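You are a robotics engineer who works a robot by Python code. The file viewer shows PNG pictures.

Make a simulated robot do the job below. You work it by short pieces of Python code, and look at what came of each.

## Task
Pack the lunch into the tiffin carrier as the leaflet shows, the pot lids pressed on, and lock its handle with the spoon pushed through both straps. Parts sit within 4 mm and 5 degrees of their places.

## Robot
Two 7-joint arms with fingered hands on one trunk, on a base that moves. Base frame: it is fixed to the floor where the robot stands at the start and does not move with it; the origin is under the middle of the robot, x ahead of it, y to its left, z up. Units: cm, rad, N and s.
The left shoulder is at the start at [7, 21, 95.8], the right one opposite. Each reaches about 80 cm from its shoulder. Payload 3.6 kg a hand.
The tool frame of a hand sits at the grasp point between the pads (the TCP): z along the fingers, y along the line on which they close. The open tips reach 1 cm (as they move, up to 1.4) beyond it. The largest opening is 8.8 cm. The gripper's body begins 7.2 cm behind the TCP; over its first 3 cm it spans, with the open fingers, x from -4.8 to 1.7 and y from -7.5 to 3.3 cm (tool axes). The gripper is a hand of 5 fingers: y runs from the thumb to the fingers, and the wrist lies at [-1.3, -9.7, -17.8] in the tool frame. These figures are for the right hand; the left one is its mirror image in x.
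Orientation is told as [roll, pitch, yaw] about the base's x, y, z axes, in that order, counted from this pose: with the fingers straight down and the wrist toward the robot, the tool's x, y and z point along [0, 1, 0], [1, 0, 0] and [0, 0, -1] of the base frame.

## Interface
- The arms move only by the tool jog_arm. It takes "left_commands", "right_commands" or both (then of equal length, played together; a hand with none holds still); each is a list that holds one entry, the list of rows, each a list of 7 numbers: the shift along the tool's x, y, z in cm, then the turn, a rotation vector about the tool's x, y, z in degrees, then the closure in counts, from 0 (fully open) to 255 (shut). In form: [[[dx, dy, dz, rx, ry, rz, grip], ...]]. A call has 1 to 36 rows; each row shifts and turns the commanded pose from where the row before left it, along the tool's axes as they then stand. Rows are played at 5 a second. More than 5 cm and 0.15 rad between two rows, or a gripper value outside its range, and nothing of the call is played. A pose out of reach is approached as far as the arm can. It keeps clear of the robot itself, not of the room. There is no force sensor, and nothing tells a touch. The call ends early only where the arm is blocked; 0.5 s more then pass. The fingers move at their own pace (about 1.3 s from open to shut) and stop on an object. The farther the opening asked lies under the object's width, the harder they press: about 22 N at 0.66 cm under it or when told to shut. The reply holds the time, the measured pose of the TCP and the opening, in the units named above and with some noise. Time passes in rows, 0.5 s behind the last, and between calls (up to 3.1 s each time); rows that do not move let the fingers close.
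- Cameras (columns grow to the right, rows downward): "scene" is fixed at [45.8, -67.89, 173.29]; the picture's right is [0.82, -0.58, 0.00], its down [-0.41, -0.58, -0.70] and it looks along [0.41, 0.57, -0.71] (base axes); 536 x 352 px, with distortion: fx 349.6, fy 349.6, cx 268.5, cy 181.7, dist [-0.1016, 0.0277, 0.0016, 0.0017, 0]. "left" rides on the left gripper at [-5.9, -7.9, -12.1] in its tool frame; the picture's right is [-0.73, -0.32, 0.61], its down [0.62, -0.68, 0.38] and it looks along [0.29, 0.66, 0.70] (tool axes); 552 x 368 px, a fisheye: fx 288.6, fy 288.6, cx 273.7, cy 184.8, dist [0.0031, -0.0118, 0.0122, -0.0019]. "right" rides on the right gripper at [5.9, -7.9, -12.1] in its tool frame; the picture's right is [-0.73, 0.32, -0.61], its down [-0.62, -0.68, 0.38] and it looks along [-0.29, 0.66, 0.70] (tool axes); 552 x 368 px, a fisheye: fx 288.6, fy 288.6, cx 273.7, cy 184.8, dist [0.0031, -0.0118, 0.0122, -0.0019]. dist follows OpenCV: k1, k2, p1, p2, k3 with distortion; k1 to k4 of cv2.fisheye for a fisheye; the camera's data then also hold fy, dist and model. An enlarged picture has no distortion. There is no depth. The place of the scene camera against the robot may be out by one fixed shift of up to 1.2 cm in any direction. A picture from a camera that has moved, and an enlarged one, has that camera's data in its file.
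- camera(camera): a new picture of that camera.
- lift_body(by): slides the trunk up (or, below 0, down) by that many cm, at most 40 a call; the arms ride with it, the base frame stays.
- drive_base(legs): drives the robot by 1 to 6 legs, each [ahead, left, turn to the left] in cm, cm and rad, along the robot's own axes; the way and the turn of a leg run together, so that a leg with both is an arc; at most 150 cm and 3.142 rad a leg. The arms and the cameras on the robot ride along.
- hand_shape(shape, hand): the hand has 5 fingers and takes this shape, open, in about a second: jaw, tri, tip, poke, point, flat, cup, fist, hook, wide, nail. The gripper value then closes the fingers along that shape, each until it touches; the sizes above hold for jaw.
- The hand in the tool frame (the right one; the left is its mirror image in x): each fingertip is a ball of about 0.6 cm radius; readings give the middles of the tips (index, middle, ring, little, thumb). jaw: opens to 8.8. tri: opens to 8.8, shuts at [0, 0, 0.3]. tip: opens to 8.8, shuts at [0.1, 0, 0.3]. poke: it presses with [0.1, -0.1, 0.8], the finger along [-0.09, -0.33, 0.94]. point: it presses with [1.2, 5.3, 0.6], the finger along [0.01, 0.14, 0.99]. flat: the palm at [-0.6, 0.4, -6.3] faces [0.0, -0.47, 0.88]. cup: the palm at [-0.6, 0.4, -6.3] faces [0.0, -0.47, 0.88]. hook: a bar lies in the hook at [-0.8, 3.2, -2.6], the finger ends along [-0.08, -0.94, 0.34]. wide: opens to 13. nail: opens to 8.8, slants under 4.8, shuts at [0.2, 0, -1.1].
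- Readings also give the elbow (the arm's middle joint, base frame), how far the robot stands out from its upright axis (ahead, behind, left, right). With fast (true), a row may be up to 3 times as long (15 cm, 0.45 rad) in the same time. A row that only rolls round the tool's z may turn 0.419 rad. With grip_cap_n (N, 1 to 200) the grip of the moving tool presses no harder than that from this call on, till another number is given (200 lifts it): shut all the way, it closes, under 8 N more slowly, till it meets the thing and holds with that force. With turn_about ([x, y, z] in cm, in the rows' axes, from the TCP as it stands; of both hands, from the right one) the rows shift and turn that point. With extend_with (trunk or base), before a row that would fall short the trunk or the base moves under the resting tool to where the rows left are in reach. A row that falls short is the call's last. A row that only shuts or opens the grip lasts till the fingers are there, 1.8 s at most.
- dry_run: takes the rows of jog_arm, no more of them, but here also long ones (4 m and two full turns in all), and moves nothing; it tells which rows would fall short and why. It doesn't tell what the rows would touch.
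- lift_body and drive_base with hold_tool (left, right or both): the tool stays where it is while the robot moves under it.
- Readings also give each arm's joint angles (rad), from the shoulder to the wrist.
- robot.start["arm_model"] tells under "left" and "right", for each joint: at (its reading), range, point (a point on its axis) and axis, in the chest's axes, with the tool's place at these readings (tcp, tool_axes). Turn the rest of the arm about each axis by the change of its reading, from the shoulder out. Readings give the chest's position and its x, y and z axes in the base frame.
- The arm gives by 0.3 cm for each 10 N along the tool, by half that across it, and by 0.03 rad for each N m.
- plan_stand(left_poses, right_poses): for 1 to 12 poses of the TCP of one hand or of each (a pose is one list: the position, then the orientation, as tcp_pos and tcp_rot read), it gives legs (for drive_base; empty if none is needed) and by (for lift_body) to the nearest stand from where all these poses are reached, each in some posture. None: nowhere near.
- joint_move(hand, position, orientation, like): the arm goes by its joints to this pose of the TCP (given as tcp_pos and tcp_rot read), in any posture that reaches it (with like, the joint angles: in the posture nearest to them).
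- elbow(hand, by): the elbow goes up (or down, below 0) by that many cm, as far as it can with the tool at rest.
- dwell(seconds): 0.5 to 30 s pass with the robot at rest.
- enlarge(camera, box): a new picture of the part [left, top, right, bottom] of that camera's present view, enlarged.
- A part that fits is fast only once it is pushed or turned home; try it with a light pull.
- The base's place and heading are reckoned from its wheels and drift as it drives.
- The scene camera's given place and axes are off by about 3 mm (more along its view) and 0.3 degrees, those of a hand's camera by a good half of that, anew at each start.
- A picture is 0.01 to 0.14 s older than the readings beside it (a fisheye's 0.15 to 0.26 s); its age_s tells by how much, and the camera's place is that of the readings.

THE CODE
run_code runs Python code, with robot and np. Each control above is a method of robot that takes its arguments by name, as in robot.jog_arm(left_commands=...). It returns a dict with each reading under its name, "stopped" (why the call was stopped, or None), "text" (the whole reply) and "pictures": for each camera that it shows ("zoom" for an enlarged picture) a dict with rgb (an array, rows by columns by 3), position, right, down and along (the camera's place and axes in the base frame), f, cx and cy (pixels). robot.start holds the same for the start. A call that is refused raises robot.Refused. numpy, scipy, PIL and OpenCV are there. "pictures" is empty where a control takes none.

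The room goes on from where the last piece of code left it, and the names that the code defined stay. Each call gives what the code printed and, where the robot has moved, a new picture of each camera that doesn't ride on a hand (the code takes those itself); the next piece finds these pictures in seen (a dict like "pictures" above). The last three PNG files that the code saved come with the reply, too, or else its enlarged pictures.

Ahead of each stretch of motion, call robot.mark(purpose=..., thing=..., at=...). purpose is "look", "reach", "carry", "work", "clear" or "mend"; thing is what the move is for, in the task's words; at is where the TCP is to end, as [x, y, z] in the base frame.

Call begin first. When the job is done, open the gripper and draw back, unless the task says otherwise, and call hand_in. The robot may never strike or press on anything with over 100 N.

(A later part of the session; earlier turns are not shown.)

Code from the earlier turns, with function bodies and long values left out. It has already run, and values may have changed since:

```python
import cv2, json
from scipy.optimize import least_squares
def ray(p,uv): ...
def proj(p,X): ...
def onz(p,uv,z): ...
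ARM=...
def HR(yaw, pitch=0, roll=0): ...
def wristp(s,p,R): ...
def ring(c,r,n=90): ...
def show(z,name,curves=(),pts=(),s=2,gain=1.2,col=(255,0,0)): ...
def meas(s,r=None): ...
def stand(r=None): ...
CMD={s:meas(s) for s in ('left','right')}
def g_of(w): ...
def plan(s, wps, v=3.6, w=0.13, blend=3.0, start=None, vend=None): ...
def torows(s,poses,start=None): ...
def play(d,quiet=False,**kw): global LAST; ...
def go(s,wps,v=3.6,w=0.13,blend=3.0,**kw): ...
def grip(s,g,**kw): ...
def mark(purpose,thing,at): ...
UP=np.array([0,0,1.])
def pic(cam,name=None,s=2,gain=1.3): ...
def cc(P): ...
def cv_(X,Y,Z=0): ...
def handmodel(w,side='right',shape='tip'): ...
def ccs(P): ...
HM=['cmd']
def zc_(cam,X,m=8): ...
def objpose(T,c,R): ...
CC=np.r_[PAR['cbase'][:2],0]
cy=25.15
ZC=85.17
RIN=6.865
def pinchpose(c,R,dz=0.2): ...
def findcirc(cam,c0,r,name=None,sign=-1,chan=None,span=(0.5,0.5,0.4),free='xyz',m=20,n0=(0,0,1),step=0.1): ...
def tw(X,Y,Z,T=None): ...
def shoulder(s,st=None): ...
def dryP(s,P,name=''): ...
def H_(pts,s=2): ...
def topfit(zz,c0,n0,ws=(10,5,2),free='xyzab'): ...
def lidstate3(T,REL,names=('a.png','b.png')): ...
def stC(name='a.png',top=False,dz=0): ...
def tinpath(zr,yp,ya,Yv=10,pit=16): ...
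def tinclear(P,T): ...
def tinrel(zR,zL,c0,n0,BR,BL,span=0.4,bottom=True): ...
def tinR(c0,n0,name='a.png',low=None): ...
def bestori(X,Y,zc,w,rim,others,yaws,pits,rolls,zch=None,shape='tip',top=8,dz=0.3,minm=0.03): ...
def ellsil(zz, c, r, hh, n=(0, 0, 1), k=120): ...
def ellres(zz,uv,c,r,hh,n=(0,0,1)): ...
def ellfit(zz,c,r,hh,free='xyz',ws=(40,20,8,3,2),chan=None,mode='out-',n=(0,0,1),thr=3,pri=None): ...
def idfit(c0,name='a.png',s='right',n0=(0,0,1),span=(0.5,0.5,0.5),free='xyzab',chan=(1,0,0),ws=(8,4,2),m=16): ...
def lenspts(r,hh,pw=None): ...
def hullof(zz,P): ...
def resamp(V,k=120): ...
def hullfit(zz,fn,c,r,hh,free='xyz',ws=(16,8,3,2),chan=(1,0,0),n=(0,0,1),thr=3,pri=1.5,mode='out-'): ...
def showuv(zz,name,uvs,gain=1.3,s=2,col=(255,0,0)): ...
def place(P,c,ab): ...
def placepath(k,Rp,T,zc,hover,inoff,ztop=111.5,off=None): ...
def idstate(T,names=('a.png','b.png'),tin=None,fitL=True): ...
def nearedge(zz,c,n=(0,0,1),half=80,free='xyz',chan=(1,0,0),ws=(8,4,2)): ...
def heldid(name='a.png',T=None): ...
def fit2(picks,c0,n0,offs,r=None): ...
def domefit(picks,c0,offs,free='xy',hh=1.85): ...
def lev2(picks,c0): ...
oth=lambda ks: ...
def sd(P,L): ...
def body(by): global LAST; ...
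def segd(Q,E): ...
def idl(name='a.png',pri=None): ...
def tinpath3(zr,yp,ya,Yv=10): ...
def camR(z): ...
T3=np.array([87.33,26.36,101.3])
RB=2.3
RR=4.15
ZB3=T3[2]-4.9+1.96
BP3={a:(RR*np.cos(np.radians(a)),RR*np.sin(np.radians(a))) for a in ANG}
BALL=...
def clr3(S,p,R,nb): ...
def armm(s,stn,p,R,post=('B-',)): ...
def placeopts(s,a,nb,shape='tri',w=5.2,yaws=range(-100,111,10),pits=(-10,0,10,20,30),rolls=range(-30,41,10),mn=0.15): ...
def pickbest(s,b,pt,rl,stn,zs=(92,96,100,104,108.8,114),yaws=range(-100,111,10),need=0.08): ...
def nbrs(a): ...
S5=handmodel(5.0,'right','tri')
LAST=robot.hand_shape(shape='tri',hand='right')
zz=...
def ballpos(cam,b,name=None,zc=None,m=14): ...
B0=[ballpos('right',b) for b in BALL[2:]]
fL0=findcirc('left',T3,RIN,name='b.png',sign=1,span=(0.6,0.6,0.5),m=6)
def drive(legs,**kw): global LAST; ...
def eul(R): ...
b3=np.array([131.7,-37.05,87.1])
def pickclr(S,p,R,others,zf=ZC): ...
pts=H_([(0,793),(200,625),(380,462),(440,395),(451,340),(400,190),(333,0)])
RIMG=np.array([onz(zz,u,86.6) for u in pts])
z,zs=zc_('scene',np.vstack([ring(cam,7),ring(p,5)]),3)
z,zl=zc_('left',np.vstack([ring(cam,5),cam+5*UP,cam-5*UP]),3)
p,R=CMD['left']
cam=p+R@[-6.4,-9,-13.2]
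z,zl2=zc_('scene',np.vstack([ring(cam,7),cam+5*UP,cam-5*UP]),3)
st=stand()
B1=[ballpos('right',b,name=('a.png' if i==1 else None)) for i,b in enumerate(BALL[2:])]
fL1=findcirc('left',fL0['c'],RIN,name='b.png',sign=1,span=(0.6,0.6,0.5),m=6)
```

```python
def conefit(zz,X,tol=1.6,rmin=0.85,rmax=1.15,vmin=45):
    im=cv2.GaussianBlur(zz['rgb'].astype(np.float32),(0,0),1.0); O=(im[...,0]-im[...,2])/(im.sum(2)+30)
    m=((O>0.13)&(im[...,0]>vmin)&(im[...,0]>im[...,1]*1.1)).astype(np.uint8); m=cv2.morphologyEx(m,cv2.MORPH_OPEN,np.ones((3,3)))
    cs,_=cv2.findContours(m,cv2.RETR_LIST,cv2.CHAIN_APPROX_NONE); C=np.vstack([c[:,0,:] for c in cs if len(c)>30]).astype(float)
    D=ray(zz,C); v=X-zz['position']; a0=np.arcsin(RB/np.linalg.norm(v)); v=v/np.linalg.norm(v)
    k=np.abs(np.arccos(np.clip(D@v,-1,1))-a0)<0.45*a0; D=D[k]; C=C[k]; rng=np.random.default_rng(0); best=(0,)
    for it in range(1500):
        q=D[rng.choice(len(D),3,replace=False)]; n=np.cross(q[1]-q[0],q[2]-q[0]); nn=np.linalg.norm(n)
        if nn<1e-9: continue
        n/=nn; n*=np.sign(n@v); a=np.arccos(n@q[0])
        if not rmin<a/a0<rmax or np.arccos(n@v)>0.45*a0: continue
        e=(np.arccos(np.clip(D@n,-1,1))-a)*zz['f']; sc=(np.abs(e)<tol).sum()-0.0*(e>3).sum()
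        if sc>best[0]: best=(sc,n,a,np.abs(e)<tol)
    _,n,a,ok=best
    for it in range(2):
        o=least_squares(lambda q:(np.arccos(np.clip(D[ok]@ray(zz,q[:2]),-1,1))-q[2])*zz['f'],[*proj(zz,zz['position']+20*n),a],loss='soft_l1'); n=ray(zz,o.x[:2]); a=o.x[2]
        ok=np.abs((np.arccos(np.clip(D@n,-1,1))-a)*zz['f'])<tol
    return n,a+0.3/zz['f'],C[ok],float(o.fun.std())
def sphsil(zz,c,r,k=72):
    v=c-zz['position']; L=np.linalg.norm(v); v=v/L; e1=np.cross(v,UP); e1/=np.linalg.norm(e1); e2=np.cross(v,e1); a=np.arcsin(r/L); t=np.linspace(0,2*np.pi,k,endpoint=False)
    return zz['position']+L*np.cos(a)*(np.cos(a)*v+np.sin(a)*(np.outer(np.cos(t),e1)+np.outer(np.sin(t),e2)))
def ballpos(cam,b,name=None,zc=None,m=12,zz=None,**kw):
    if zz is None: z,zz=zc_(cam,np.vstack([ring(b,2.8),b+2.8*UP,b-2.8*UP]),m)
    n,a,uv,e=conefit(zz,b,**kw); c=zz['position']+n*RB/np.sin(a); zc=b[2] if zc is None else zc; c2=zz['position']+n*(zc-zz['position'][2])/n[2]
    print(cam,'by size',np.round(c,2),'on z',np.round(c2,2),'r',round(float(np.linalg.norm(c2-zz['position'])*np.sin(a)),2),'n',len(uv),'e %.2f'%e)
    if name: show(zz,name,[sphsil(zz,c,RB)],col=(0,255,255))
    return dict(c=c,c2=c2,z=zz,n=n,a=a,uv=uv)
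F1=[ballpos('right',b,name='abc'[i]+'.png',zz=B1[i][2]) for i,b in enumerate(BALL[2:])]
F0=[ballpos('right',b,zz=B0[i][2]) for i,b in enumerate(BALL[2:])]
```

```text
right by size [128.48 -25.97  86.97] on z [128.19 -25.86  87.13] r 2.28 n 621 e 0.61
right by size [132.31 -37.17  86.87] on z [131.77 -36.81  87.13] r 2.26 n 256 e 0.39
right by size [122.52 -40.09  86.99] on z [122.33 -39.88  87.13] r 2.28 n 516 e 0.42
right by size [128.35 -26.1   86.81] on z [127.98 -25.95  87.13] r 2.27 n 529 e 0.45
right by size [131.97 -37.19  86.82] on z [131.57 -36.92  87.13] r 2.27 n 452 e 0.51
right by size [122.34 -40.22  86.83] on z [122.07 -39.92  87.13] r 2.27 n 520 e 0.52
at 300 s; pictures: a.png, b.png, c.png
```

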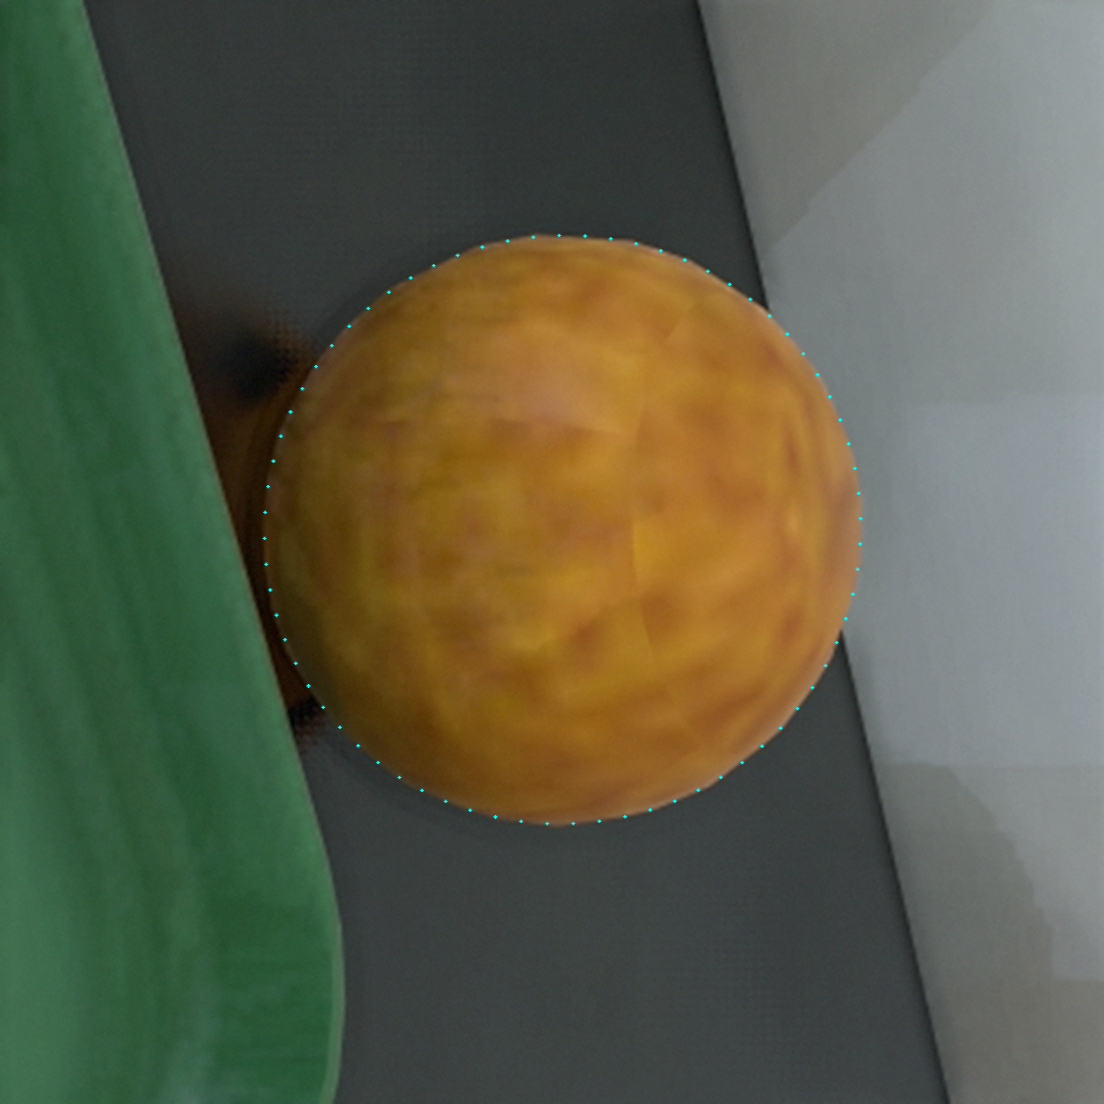

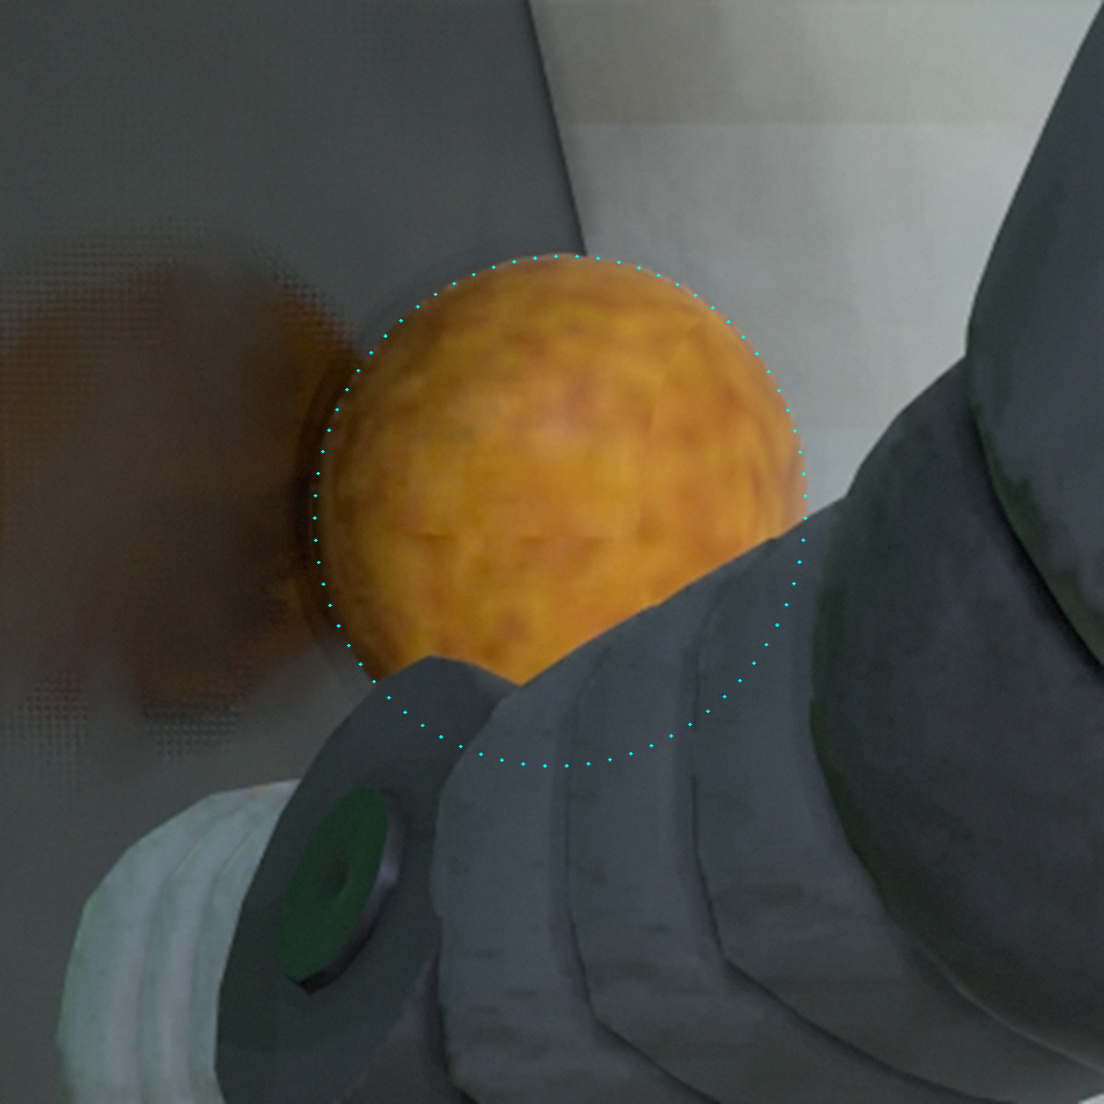

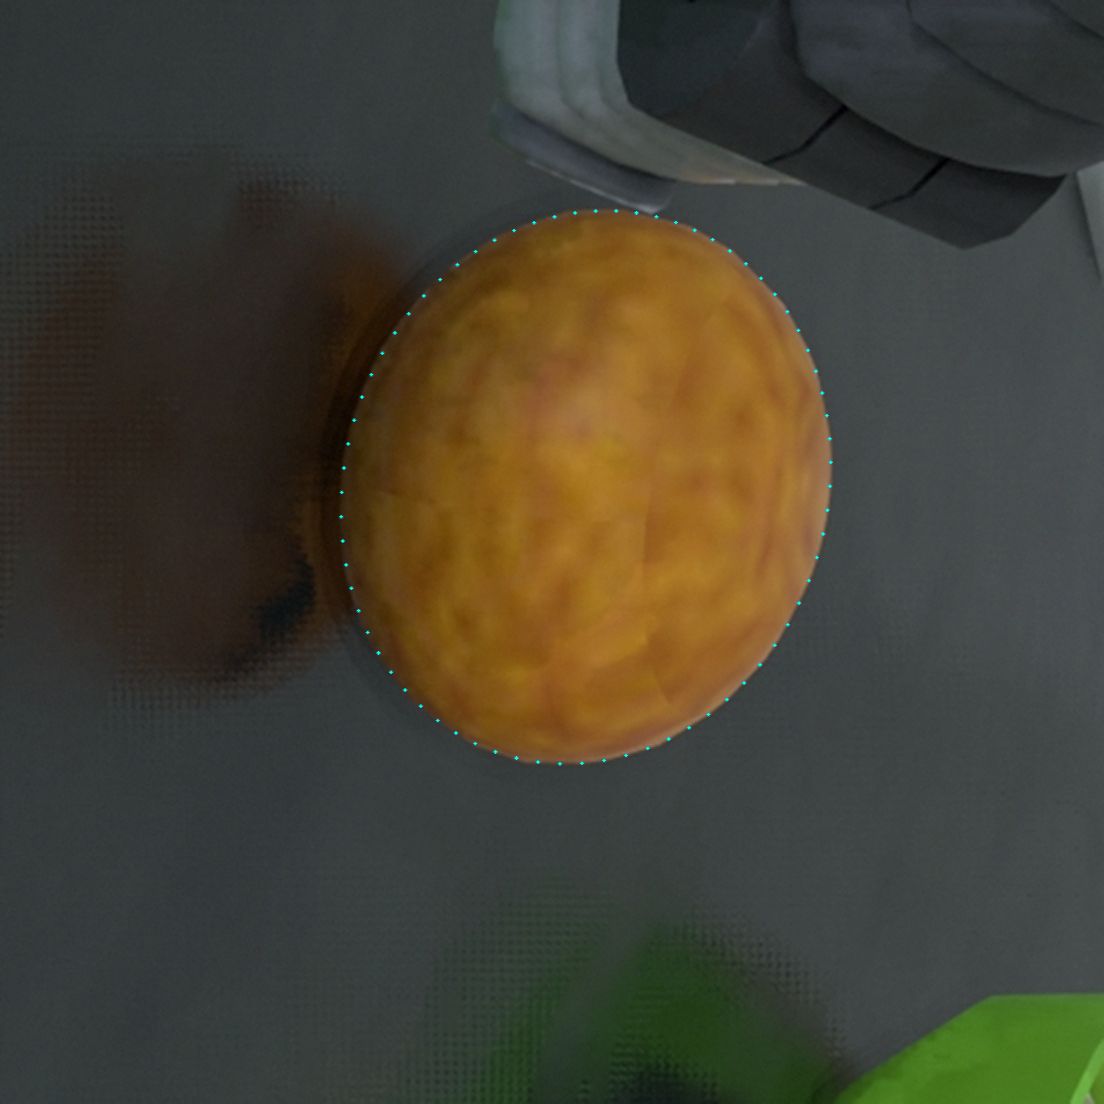

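```python
RB=2.28
BALL[2]=np.array([128.25,-25.88,87.1]); BALL[3]=np.array([132.0,-36.97,87.05]); BALL[4]=np.array([122.33,-39.88,87.1]); b3=BALL[3]
RIMP=np.vstack([np.linspace([85,-32.0,86.3],[121.7,-29.1,86.3],80),np.linspace([121.7,-29.1,86.3],[124.2,-27.5,86.3],8),np.linspace([124.2,-27.5,86.3],[122.2,0,86.3],60)])
def pickclr(S,p,R,others,zf=ZC):
    S=S.copy(); S[(S[:,4]==6)&(S[:,3]>1.5),3]=1.7
    P=p+S[:,:3]@R.T; r=S[:,3]
    fl=P[:,2]-r-zf-np.where((P[:,0]<124)&(P[:,1]>-29.5)&(P[:,1]<3),0.4,0); ob=min([(np.linalg.norm(P-o,axis=1)-r).min()-RB for o in others]+[9])
    wl=(134.4+(-0.1-P[:,1])*0.95/11.6-P[:,0]-r).min(); tr=np.linalg.norm(P[:,None]-RIMP[None],axis=2).min(1)-r-0.45
    return 'floor %.2f(%d) cam %.2f balls %.2f wall %.2f tray %.2f(%d)'%(fl.min(),S[fl.argmin(),4],fl[S[:,4]==6].min(),ob,wl,tr.min(),S[tr.argmin(),4])
def wd(s,p,R): return float(np.linalg.norm(wristp(s,p,R)-shoulder(s)))
S6=handmodel(6.0,'right','tri')
for yw,pt,rl in [(25,10,55),(25,12,56),(22,15,53),(24,15,56),(20,18,52),(20,20,52),(24,20,56)]:
    R=HR(yw,pt,rl); p=pinchpose(b3,R,0.3)
    P=plan('right',[(p+[-3.5,1.5,5],R),(p,R)],blend=2)
    print(yw,pt,rl,'d %.2f'%wd('right',p,R),pickclr(S6,p,R,[BALL[2],BALL[4]])); dryP('right',P)
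```

```text
25 10 55 d 60.17 floor 0.68(6) cam 0.68 balls 2.57 wall 1.47 tray 0.36(6)
dry  every row is in reach
25 12 56 d 59.88 floor 0.10(6) cam 0.10 balls 2.50 wall 1.52 tray 0.06(6)
dry  every row is in reach
22 15 53 d 59.91 floor 0.36(6) cam 0.36 balls 2.58 wall 1.52 tray 0.64(6)
dry  every row is in reach
24 15 56 d 59.62 floor -0.38(6) cam -0.38 balls 2.47 wall 1.56 tray 0.11(6)
dry  every row is in reach
20 18 52 d 59.73 floor 0.11(6) cam 0.11 balls 2.62 wall 1.50 tray 0.89(6)
dry  every row is in reach
20 20 52 d 59.55 floor -0.23(6) cam -0.23 balls 2.57 wall 1.53 tray 0.79(6)
dry  every row is in reach
24 20 56 d 59.26 floor -1.19(6) cam -1.19 balls 2.35 wall 1.61 tray 0.06(6)
dry  every row is in reach
at 300 s; pictures: scene
```

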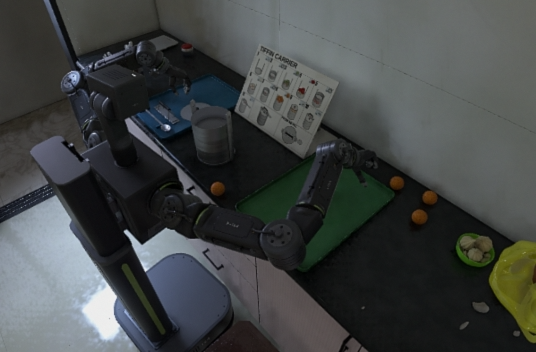

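```python
for yw,pt,rl in [(20,14,51),(20,12,50),(20,10,50),(20,10,47),(20,10,44),(20,10,40)]:
    R=HR(yw,pt,rl); p=pinchpose(b3,R,0.3)
    P=plan('right',[(p+[-3.5,1.5,5],R),(p,R)],blend=2)
    print(yw,pt,rl,'d %.2f'%wd('right',p,R),pickclr(S6,p,R,[BALL[2],BALL[4]])); r=robot.dry_run(right_commands=[torows('right',P)]); print('   ',r['text'][:400])
print(ARM['right']['rng'], ARM['right']['ds'][:5],ARM['right']['es'][:5])
```

```text
20 14 51 d 60.24 floor 0.47(2) cam 1.02 balls 2.74 wall 1.47 tray 1.27(6)
    every row is in reach
right fingertips at the last pose, as now bent (base frame): [[135.5, -35.4, 87.4], [135.5, -36.3, 88.5], [129.4, -35.3, 91.6], [129.2, -35.6, 92.5], [128.4, -38.4, 86.1]]
20 12 50 d 60.58 floor 0.59(2) cam 1.60 balls 2.81 wall 1.43 tray 1.59(6)
    right hand would fall short: row 10 (row 10: the arm is stretched; short by 0.6 cm and 0.0 rad; no clear posture reaches the last pose from here; it does with the base 10.0 cm ahead and 0.0 to the left; with extend_with the robot looks for a place from which the rows are in reach)
right fingertips at the last pose, as now bent (base frame): [[135.5, -35.4, 87.3], [135.5, -36.3, 88.4], [129.6, -35.
20 10 50 d 60.84 floor 0.72(2) cam 1.93 balls 2.90 wall 1.39 tray 1.84(6)
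    right hand would fall short: row 9, 10 (row 9: the arm is stretched; short by 0.4 cm and 0.0 rad; no clear posture reaches the last pose from here; it does with the base 10.0 cm ahead and 0.0 to the left; with extend_with the robot looks for a place from which the rows are in reach)
right fingertips at the last pose, as now bent (base frame): [[135.5, -35.4, 87.2], [135.6, -36.2, 88.3], [129.8, -3
20 10 47 d 61.21 floor 0.72(2) cam 2.67 balls 2.87 wall 1.37 tray 2.27(6)
    right hand would fall short: row 9, 10 (row 9: the arm is stretched; short by 0.9 cm and 0.0 rad; no clear posture reaches the last pose from here; it does with the base 10.0 cm ahead and 0.0 to the left; with extend_with the robot looks for a place from which the rows are in reach)
right fingertips at the last pose, as now bent (base frame): [[135.5, -35.4, 87.2], [135.6, -36.3, 88.3], [129.8, -3
20 10 44 d 61.62 floor 0.73(2) cam 3.40 balls 2.84 wall 1.36 tray 2.75(6)
    right hand would fall short: row 9, 10 (row 9: the arm is stretched; short by 1.6 cm and 0.0 rad; no clear posture reaches the last pose from here; it does with the base 10.0 cm ahead and 0.0 to the left; with extend_with the robot looks for a place from which the rows are in reach)
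right fingertips at the last pose, as now bent (base frame): [[135.4, -35.4, 87.2], [135.6, -36.3, 88.2], [129.9, -3
20 10 40 d 62.23 floor 0.73(2) cam 4.35 balls 2.81 wall 1.34 tray 3.46(6)
    right hand would fall short: row 8, 9, 10 (row 8: the arm is stretched; short by 0.6 cm and 0.0 rad; no clear posture reaches the last pose from here; it does with the base 10.0 cm ahead and 0.0 to the left; with extend_with the robot looks for a place from which the rows are in reach)
right fingertips at the last pose, as now bent (base frame): [[135.4, -35.3, 87.3], [135.6, -36.3, 88.2], [130.0,
[[-1.15  2.97]
 [-0.4   2.57]
 [-2.57  2.57]
 [ 0.03  2.51]
 [-2.86  2.86]
 [-1.41  1.41]
 [-3.    3.  ]] [60.09 60.09 60.08 60.08 60.07] [0.19 0.2  0.21 0.23 0.24]
at 300 s; pictures: scene
```

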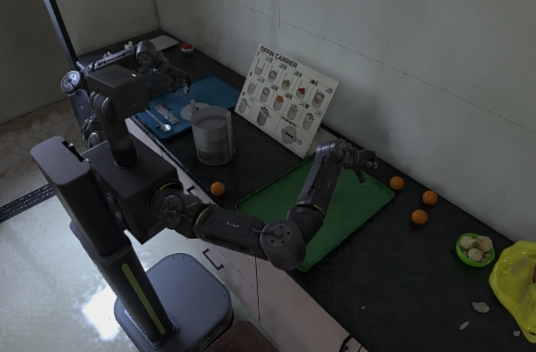

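```python
Rk=HR(21,15,52.5); pk=pinchpose(b3,Rk,0.3); off=-4.5*Rk[:,2]+1.5*UP
print(wd('right',pk,Rk),wd('right',pk+off,Rk),pickclr(S6,pk,Rk,[BALL[2],BALL[4]]))
P=plan('right',[(pk+off+[-4,2,3],HR(22,13,47),g_of(5.8)),(pk+off,Rk)],v=3.0,blend=3)
for q in P: print(q[0],pickclr(S6,q[0],q[1],BALL[2:]))
if dryP('right',P):
    mark('reach','farthest ball',pk)
    play({'right':P})
    f=ballpos('right',b3,'a.png',m=25); print('in tool',Rk.T@(f['c']-CMD['right'][0]),'want',Rk.T@(b3-CMD['right'][0]))
    pic('right','b.png')
```

```text
59.97134248629796 56.93256741006118 floor 0.41(2) cam 0.48 balls 2.65 wall 1.49 tray 0.88(6)
[115.42 -23.6   96.41] floor 9.57(2) cam 14.75 balls 9.00 wall 16.72 tray 9.48(2)
[117.08 -24.87  96.09] floor 9.21(2) cam 13.91 balls 9.00 wall 15.18 tray 8.60(2)
[119.25 -26.54  95.67] floor 8.73(2) cam 12.79 balls 7.60 wall 13.17 tray 7.68(2)
[121.42 -28.21  95.25] floor 8.65(2) cam 11.66 balls 6.18 wall 11.16 tray 7.08(2)
[123.59 -29.88  94.83] floor 8.18(2) cam 10.52 balls 5.50 wall 9.15 tray 6.89(2)
[125.77 -31.45  94.17] floor 7.46(2) cam 9.11 balls 5.48 wall 7.13 tray 6.90(2)
[127.87 -32.66  92.92] floor 6.15(2) cam 7.03 balls 5.04 wall 5.16 tray 6.74(2)
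[129.31 -33.38  91.84] floor 5.03(2) cam 5.35 balls 4.38 wall 3.78 tray 6.15(2)
[129.93 -33.69  91.37] floor 4.55(2) cam 4.63 balls 3.58 wall 3.18 tray 5.97(6)
dry  every row is in reach
t 302.5 stopped None chest [49.88, 14.6, 99.1]
  right [130.0, -33.65, 91.52] [-52.5, -15.0, 21.0] w 6.01 q [1.86, 0.96, -2.12, 0.87, 0.82, -0.44, 0.23] elb [84.09, -23.85, 103.19]
  lag [0.07 0.04 0.15] [-0.03 -0.02 -0.04]
right by size [132.03 -37.15  86.94] on z [131.72 -36.88  87.05] r 2.23 n 425 e 0.45
in tool [ 1.11 -0.45  5.88] want [ 1.15 -0.39  5.68]
at 303 s; pictures: scene, a.png, b.png
```

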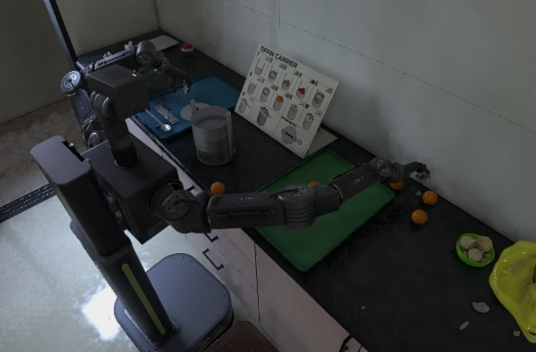

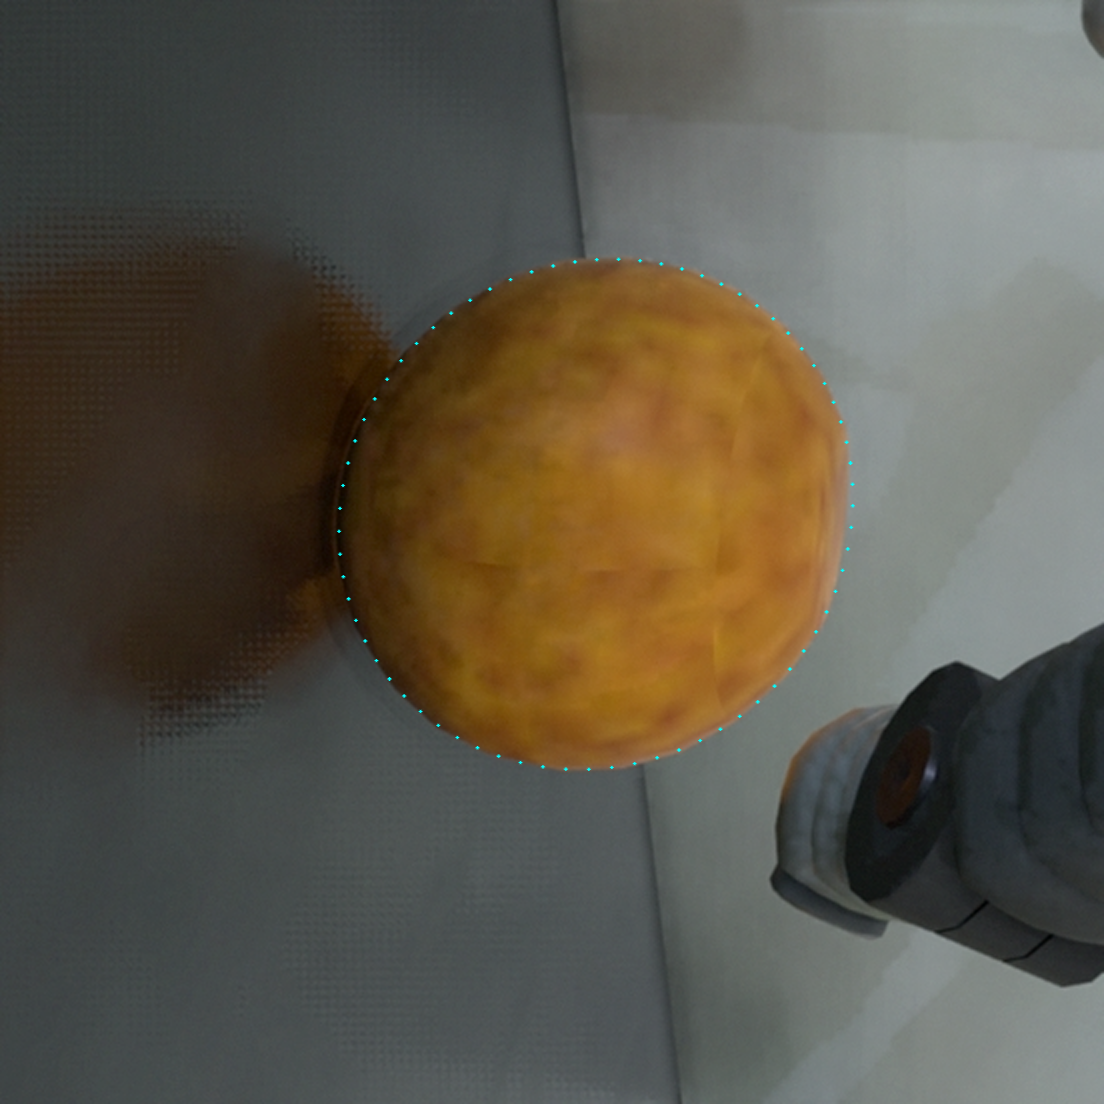

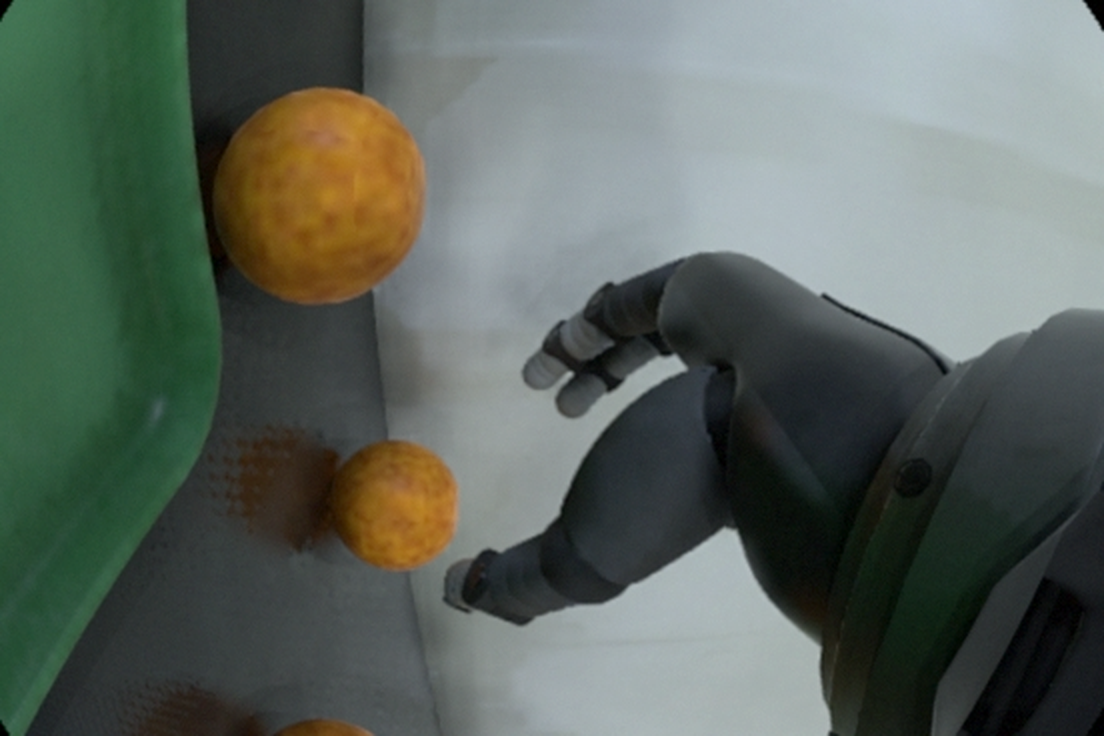

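```python
b3=np.array([132.02,-37.08,87.05]); pk=pinchpose(b3,Rk,0.3); print(wd('right',pk,Rk))
P=plan('right',[(pk+0.35*off,Rk,None,1.2),(pk,Rk,None,0.5)],v=1.5,blend=0.5)
def campose(zz,s):
    # the tool's pose as this picture's camera data imply it
    return None
if dryP('right',P):
    play({'right':P})
    f=ballpos('right',b3,'a.png',m=30); p,R=meas('right'); print('in tool',Rk.T@(f['c']-CMD['right'][0]),R.T@(f['c']-p),LAST['right_fingertips'])
    pic('right','b.png')
```

```text
59.96125571375664
dry  every row is in reach
t 304.8 stopped None chest [49.89, 14.6, 99.1]
  right [132.0, -37.06, 87.27] [-52.5, -15.1, 21.0] w 6.01 q [1.6, 0.78, -2.01, 0.35, 1.47, -0.22, -0.42] elb [87.89, -19.33, 98.51]
  lag [ 0.11 -0.19  0.04] [ 0.01 -0.13 -0.04]
right by size [133.76 -37.92  87.17] on z [136.1  -39.6   87.05] r 2.64 n 195 e 0.83
in tool [-0.68  1.31  1.56] [-0.52  1.26  1.41] [[0.81, 3.48, 0.37], [-0.66, 3.49, 0.21], [-2.11, -0.68, -4.63], [-3.08, -0.73, -5.21], [0.03, -3.55, 0.29]]
at 305 s; pictures: scene, a.png, b.png
```

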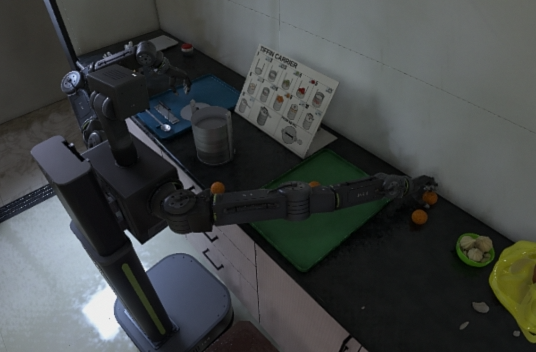

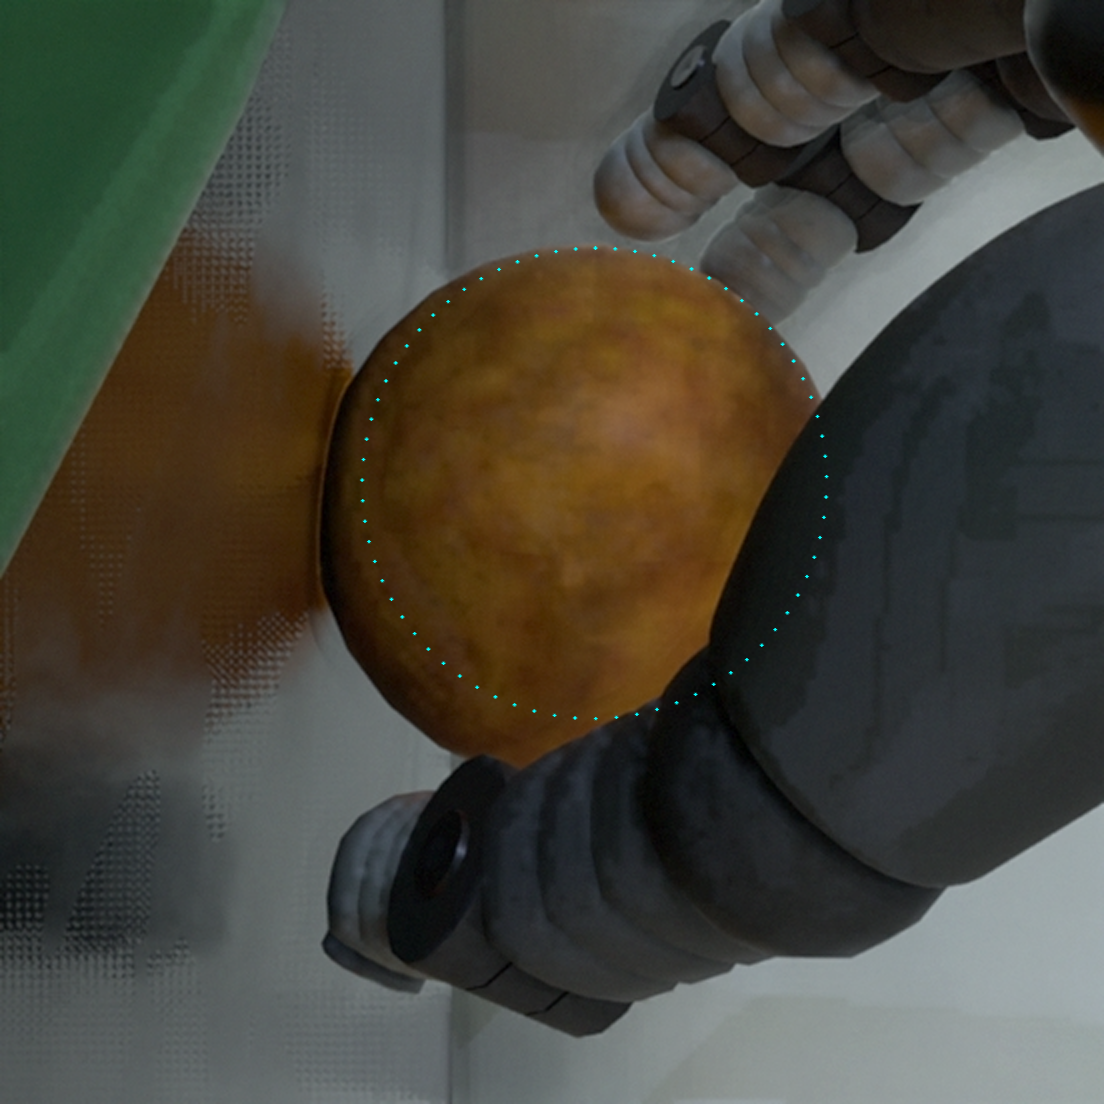

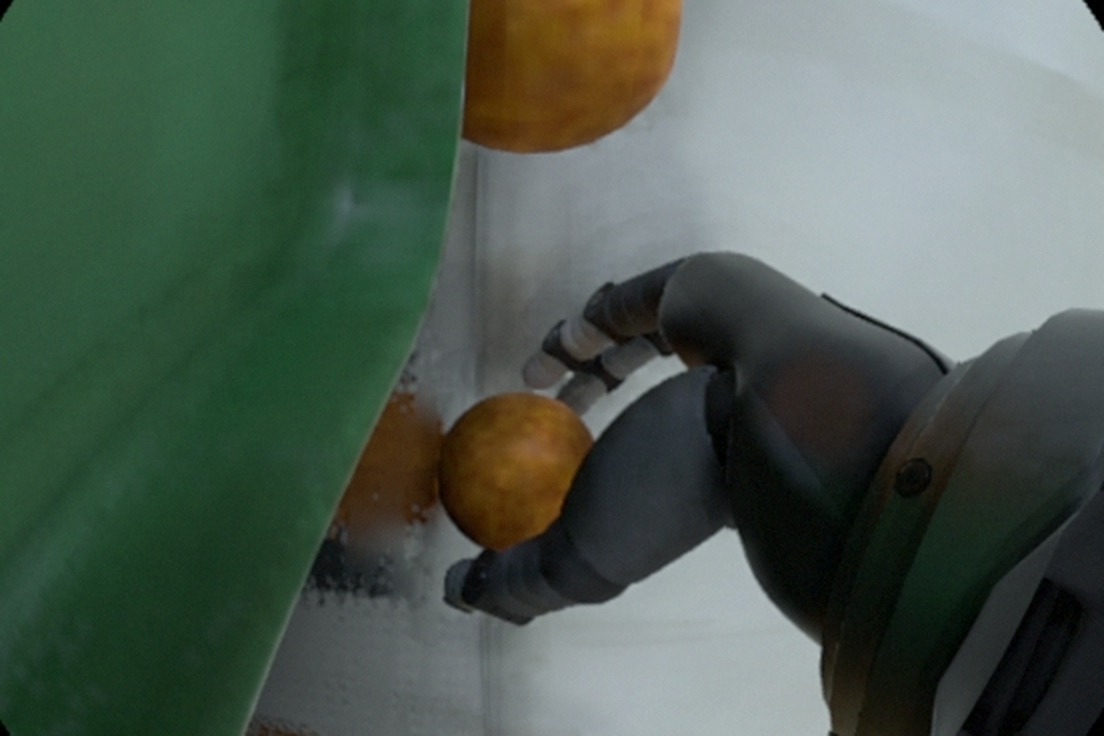

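```python
def ballpick(zz,pts,X,name='a.png'):
    D=ray(zz,H_(pts)); v=X-zz['position']
    o=least_squares(lambda q:(np.arccos(np.clip(D@ray(zz,q[:2]),-1,1))-q[2])*zz['f'],[*proj(zz,X),np.arcsin(RB/np.linalg.norm(v))],loss='soft_l1'); n=ray(zz,o.x[:2]); c=zz['position']+n*RB/np.sin(o.x[2])
    print('picked',c.round(2),'e %.2f'%o.fun.std())
    if name: show(zz,name,[sphsil(zz,c,RB)],col=(0,255,255),gain=1.6)
    return c
def toolof(zz,raw,s):
    pass
c=ballpick(f['z'],[(820,400),(790,340),(750,300),(700,268),(640,250),(570,246),(500,262),(440,290),(390,330),(355,372),(335,625),(355,665),(400,716),(445,748)],b3)
p,R=meas('right'); print(Rk.T@(c-CMD['right'][0]),R.T@(c-p), R.T@(f['z']['position']-p), Rk.T@(c-f['z']['position']))
print(HM[0])
```

```text
picked [131.72 -36.8   87.2 ] e 1.10
[ 0.07 -0.14 -0.11] [ 0.22 -0.19 -0.26] [  6.02  -8.2  -12.61] [-5.82  8.02 12.34]
cmd
at 305 s; pictures: a.png
```

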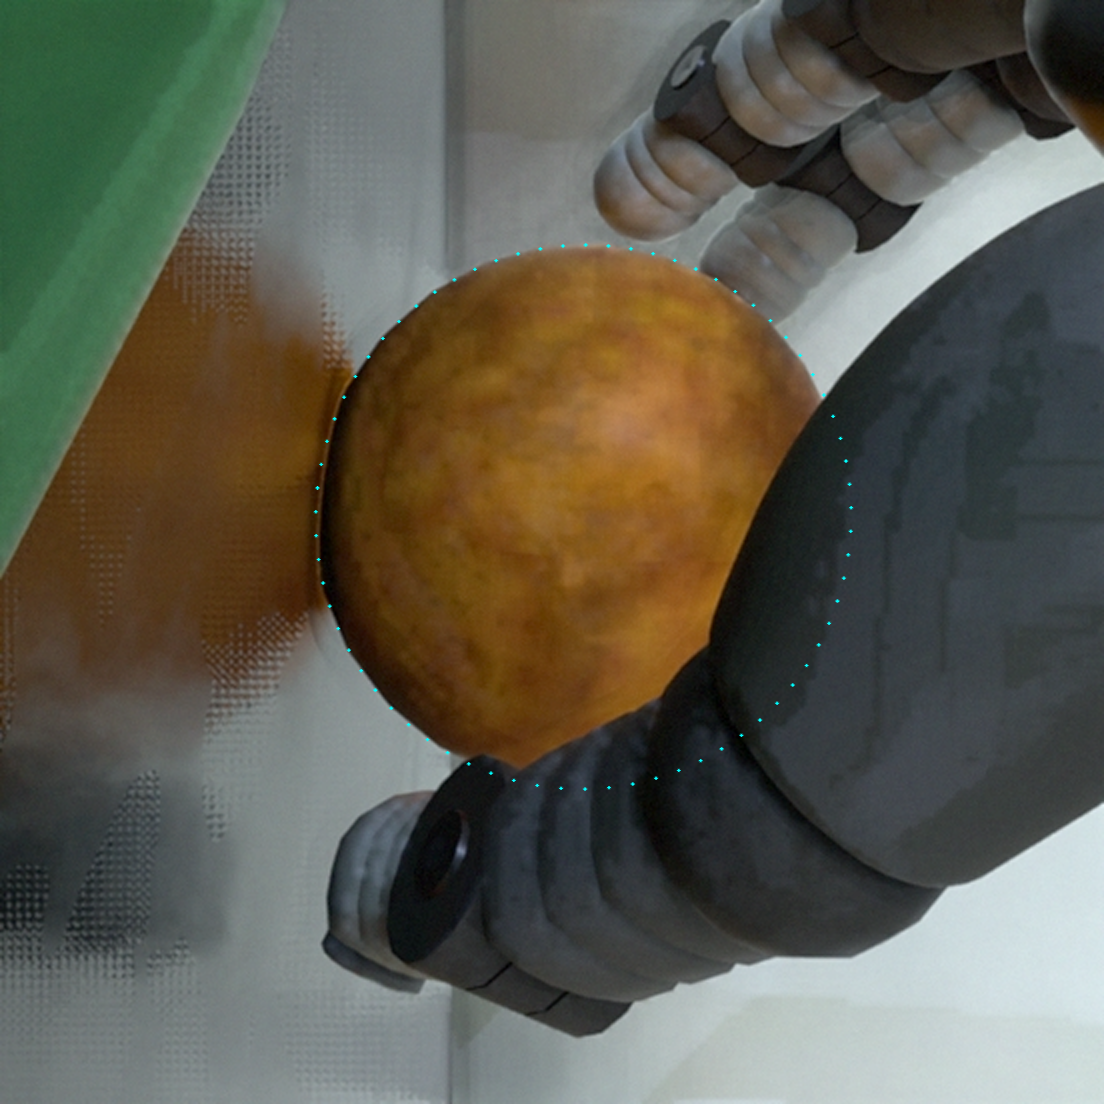

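```python
grip('right',g_of(3.6),grip_cap_n=4); print(LAST['right_fingertips'])
p,R=CMD['right']
mark('carry','farthest ball',tw(*BP3[18],ZB3,T3))
go('right',[(p+[-0.5,0.3,1.2],R),(p+[-2.5,1.5,4],R)],v=1.5,blend=0.6); print(LAST['right_fingertips'])
def heldball(s,T0=(0,0,0),name='a.png',**kw):
    p,R=CMD[s]; f=ballpos(s,p+R@np.array(T0),name,m=25,rmin=0.94,rmax=1.07,**kw); t=R.T@(f['c']-p); print('in tool',t.round(2)); f['t']=t; return f
f=heldball('right',vmin=25)
```

```text
t 306.4 stopped None chest [49.9, 14.59, 99.1]
  right [131.99, -37.09, 87.24] [-52.7, -15.1, 21.0] w 3.92 q [1.6, 0.78, -2.01, 0.35, 1.47, -0.22, -0.42] elb [87.78, -19.1, 98.57]
  lag [ 0.1  -0.22  0.01] [-0.09 -0.17 -0.07]
[[0.81, 2.5, 0.4], [-0.82, 2.44, 0.31], [-2.15, -0.63, -5.12], [-3.13, -0.59, -5.72], [0.01, -2.69, 0.17]]
t 307.7 stopped None chest [49.86, 14.58, 99.1]
  right [129.33, -35.65, 91.35] [-52.7, -15.0, 21.0] w 3.94 q [1.86, 0.99, -2.12, 0.85, 0.85, -0.4, 0.18] elb [83.56, -24.6, 103.05]
  lag [-0.06 -0.28  0.12] [-0.14 -0.06 -0.01]
[[0.81, 2.5, 0.4], [-0.72, 2.37, 0.21], [-2.06, -0.45, -5.22], [-3.13, -0.59, -5.72], [0.01, -2.69, 0.17]]
right by size [129.47 -35.24  91.22] on z [129.37 -35.17  91.23] r 2.26 n 370 e 0.58
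in tool [ 0.09  0.12 -0.05]
at 308 s; pictures: scene, a.png
```

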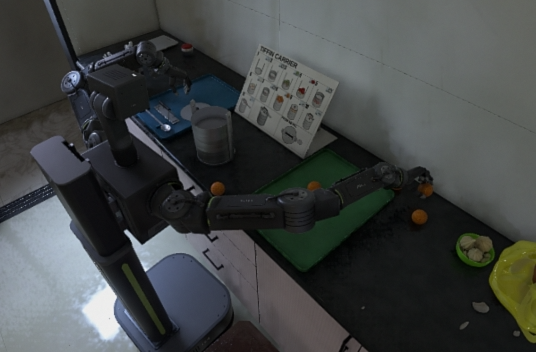

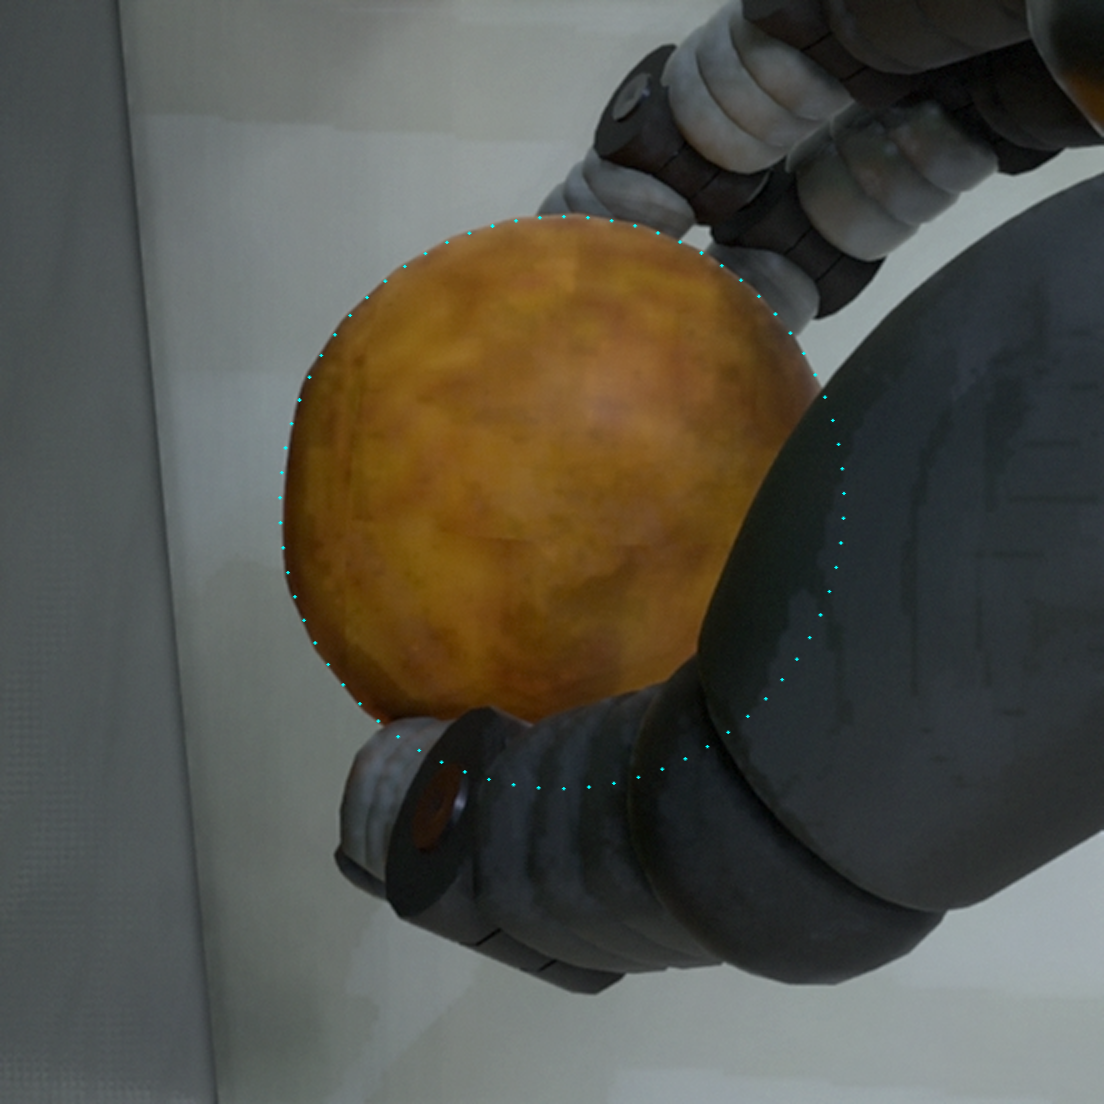

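```python
T3o=T3.copy(); SH=np.array([0.22,0.12,0]); T3=T3o+SH; CC0=CC.copy(); CC=CC0+SH
TB_=(f['t'],UP); Sg=handmodel(4.2,'right','tri')
Rp=HR(cy+20,10,50)
def ballpath(a,Rp,T,zh=104.2,inoff=0.6,ztop=110.3):
    tgt=tw(*BP3[a],ZB3,T3); inw=-cv_(*BP3[a])/RR
    return tgt,inw,objpose(T,np.r_[tgt[:2],ztop]+inoff*inw,Rp),objpose(T,np.r_[tgt[:2],zh]+inoff*inw,Rp)
tgt,inw,top,hov=ballpath(18,Rp,TB_)
W=[(np.array([116,-18,101.]),HR(28,12,51)),(np.array([105,8,110.]),HR(38,10,50)),(top,Rp),(hov,Rp,None,2)]
P=plan('right',W,v=3.2,blend=[8,6,2.5])
def report(s,P,S,T=None,nb=(),zs=None):
    for p,R,g in P:
        c=clr3(S,p,R,nb); b=ccs([p+R@(T[0] if T else np.zeros(3))])[0]
        bs=np.linalg.norm([max(abs(abs(b[0])-7.45)-0.2,0),max(abs(b[1])-1.1,0),max(b[2]-106.1,0)])-RB
        print(cc(p).round(1),'strap %.1f wall %.1f nb %.1f ball %.1f'%(c[0],c[1],c[2],bs),'d %.0f'%wd(s,p,R),[round(float(armm(s,stand()[:3]+[z_],p,R)),2) for z_ in (zs or [stand()[3]])])
report('right',P,Sg,TB_,zs=[99.1,102,105])
dryP('right',P+plan('right',[(objpose(TB_,tgt,Rp),Rp)],start=P[-1][:2],v=2))
print(cc(wristp('right',hov,Rp)),cc(hov+Rp@[6.4,-9,-13.2]),cc(wristp('left',*CMD['left'])),cc(CMD['left'][0]+CMD['left'][1]@[-6.4,-9,-13.2]),cc(CMD['left'][0]))
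```

```text
[72.6 11.6 91.7] strap 45.5 wall 46.1 nb 9.0 ball 63.5 d 56 [0.87, 0.9, 0.93]
[70.5 11.1 92.6] strap 43.5 wall 44.1 nb 9.0 ball 61.3 d 54 [0.79, 0.81, 0.84]
[67.7 10.5 93.9] strap 41.0 wall 41.6 nb 9.0 ball 58.5 d 52 [0.7, 0.72, 0.74]
[64.9  9.9 95.2] strap 38.4 wall 39.2 nb 9.0 ball 55.6 d 50 [0.61, 0.63, 0.66]
[62.1  9.2 96.5] strap 35.9 wall 36.8 nb 9.0 ball 52.7 d 48 [0.54, 0.55, 0.57]
[59.3  8.6 97.8] strap 33.4 wall 34.5 nb 9.0 ball 49.9 d 46 [0.46, 0.48, 0.49]
[56.5  8.1 99. ] strap 30.9 wall 32.2 nb 9.0 ball 47.0 d 44 [0.39, 0.4, 0.42]
[ 53.6   7.7 100.2] strap 28.5 wall 30.0 nb 9.0 ball 44.1 d 42 [0.31, 0.33, 0.34]
[ 50.7   7.4 101.3] strap 26.1 wall 27.8 nb 9.0 ball 41.1 d 41 [0.24, 0.25, 0.27]
[ 47.7   7.3 102.4] strap 23.7 wall 25.5 nb 9.0 ball 38.2 d 39 [0.17, 0.18, 0.19]
[ 44.7   7.3 103.4] strap 21.4 wall 22.9 nb 9.0 ball 35.3 d 38 [0.24, 0.24, 0.24]
[ 41.8   7.4 104.3] strap 19.2 wall 20.3 nb 9.0 ball 32.3 d 38 [0.2, 0.2, 0.19]
[ 38.8   7.6 105.3] strap 16.5 wall 17.9 nb 9.0 ball 29.4 d 37 [0.13, 0.13, 0.12]
[ 35.8   7.7 106.3] strap 13.8 wall 15.7 nb 9.0 ball 26.5 d 37 [0.18, 0.16, 0.14]
[ 32.8   7.8 107.2] strap 11.4 wall 13.7 nb 9.0 ball 23.7 d 37 [0.19, 0.18, 0.17]
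[ 29.8   7.9 108.2] strap 9.1 wall 12.0 nb 9.0 ball 20.9 d 37 [0.12, 0.12, 0.11]
[ 26.8   7.9 109. ] strap 7.3 wall 10.7 nb 9.0 ball 18.1 d 37 [0.18, 0.2, 0.18]
[ 23.7   7.6 109.6] strap 6.1 wall 9.8 nb 9.0 ball 15.3 d 37 [0.2, 0.2, 0.19]
[ 20.6   6.9 110. ] strap 5.8 wall 9.2 nb 9.0 ball 12.4 d 37 [0.13, 0.13, 0.14]
[ 17.6   6.  110.1] strap 6.5 wall 8.9 nb 9.0 ball 9.5 d 37 [0.09, 0.12, 0.16]
[ 14.7   5.  110.1] strap 6.8 wall 8.9 nb 9.0 ball 6.6 d 37 [0.11, 0.15, 0.19]
[ 11.7   4.  110.2] strap 5.3 wall 9.0 nb 9.0 ball 4.1 d 37 [0.13, 0.14, 0.14]
[  8.7   3.  110.2] strap 3.6 wall 8.1 nb 9.0 ball 2.4 d 37 [0.06, 0.07, 0.07]
[  5.7   2.  110.3] strap 3.2 wall 7.7 nb 9.0 ball 2.3 d 38 [0.01, 0.03, 0.06]
[  3.6   1.3 109.1] strap 3.1 wall 6.8 nb 9.0 ball 2.5 d 38 [0.03, 0.06, 0.09]
[  3.4   1.2 107. ] strap 2.3 wall 5.0 nb 9.0 ball 1.8 d 37 [0.05, 0.08, 0.11]
[  3.4   1.2 105.1] strap 2.2 wall 3.3 nb 9.0 ball 1.7 d 36 [0.07, 0.1, 0.14]
[  3.4   1.2 104.2] strap 2.2 wall 2.6 nb 9.0 ball 1.7 d 35 [0.08, 0.11, 0.15]
dry  every row is in reach
[ -4.66 -14.16 114.74] [ -6.74 -12.57 106.18] [-29.47   3.98 117.23] [-23.16  -0.43 112.65] [-22.28  10.55  99.43]
at 308 s; pictures: scene
```

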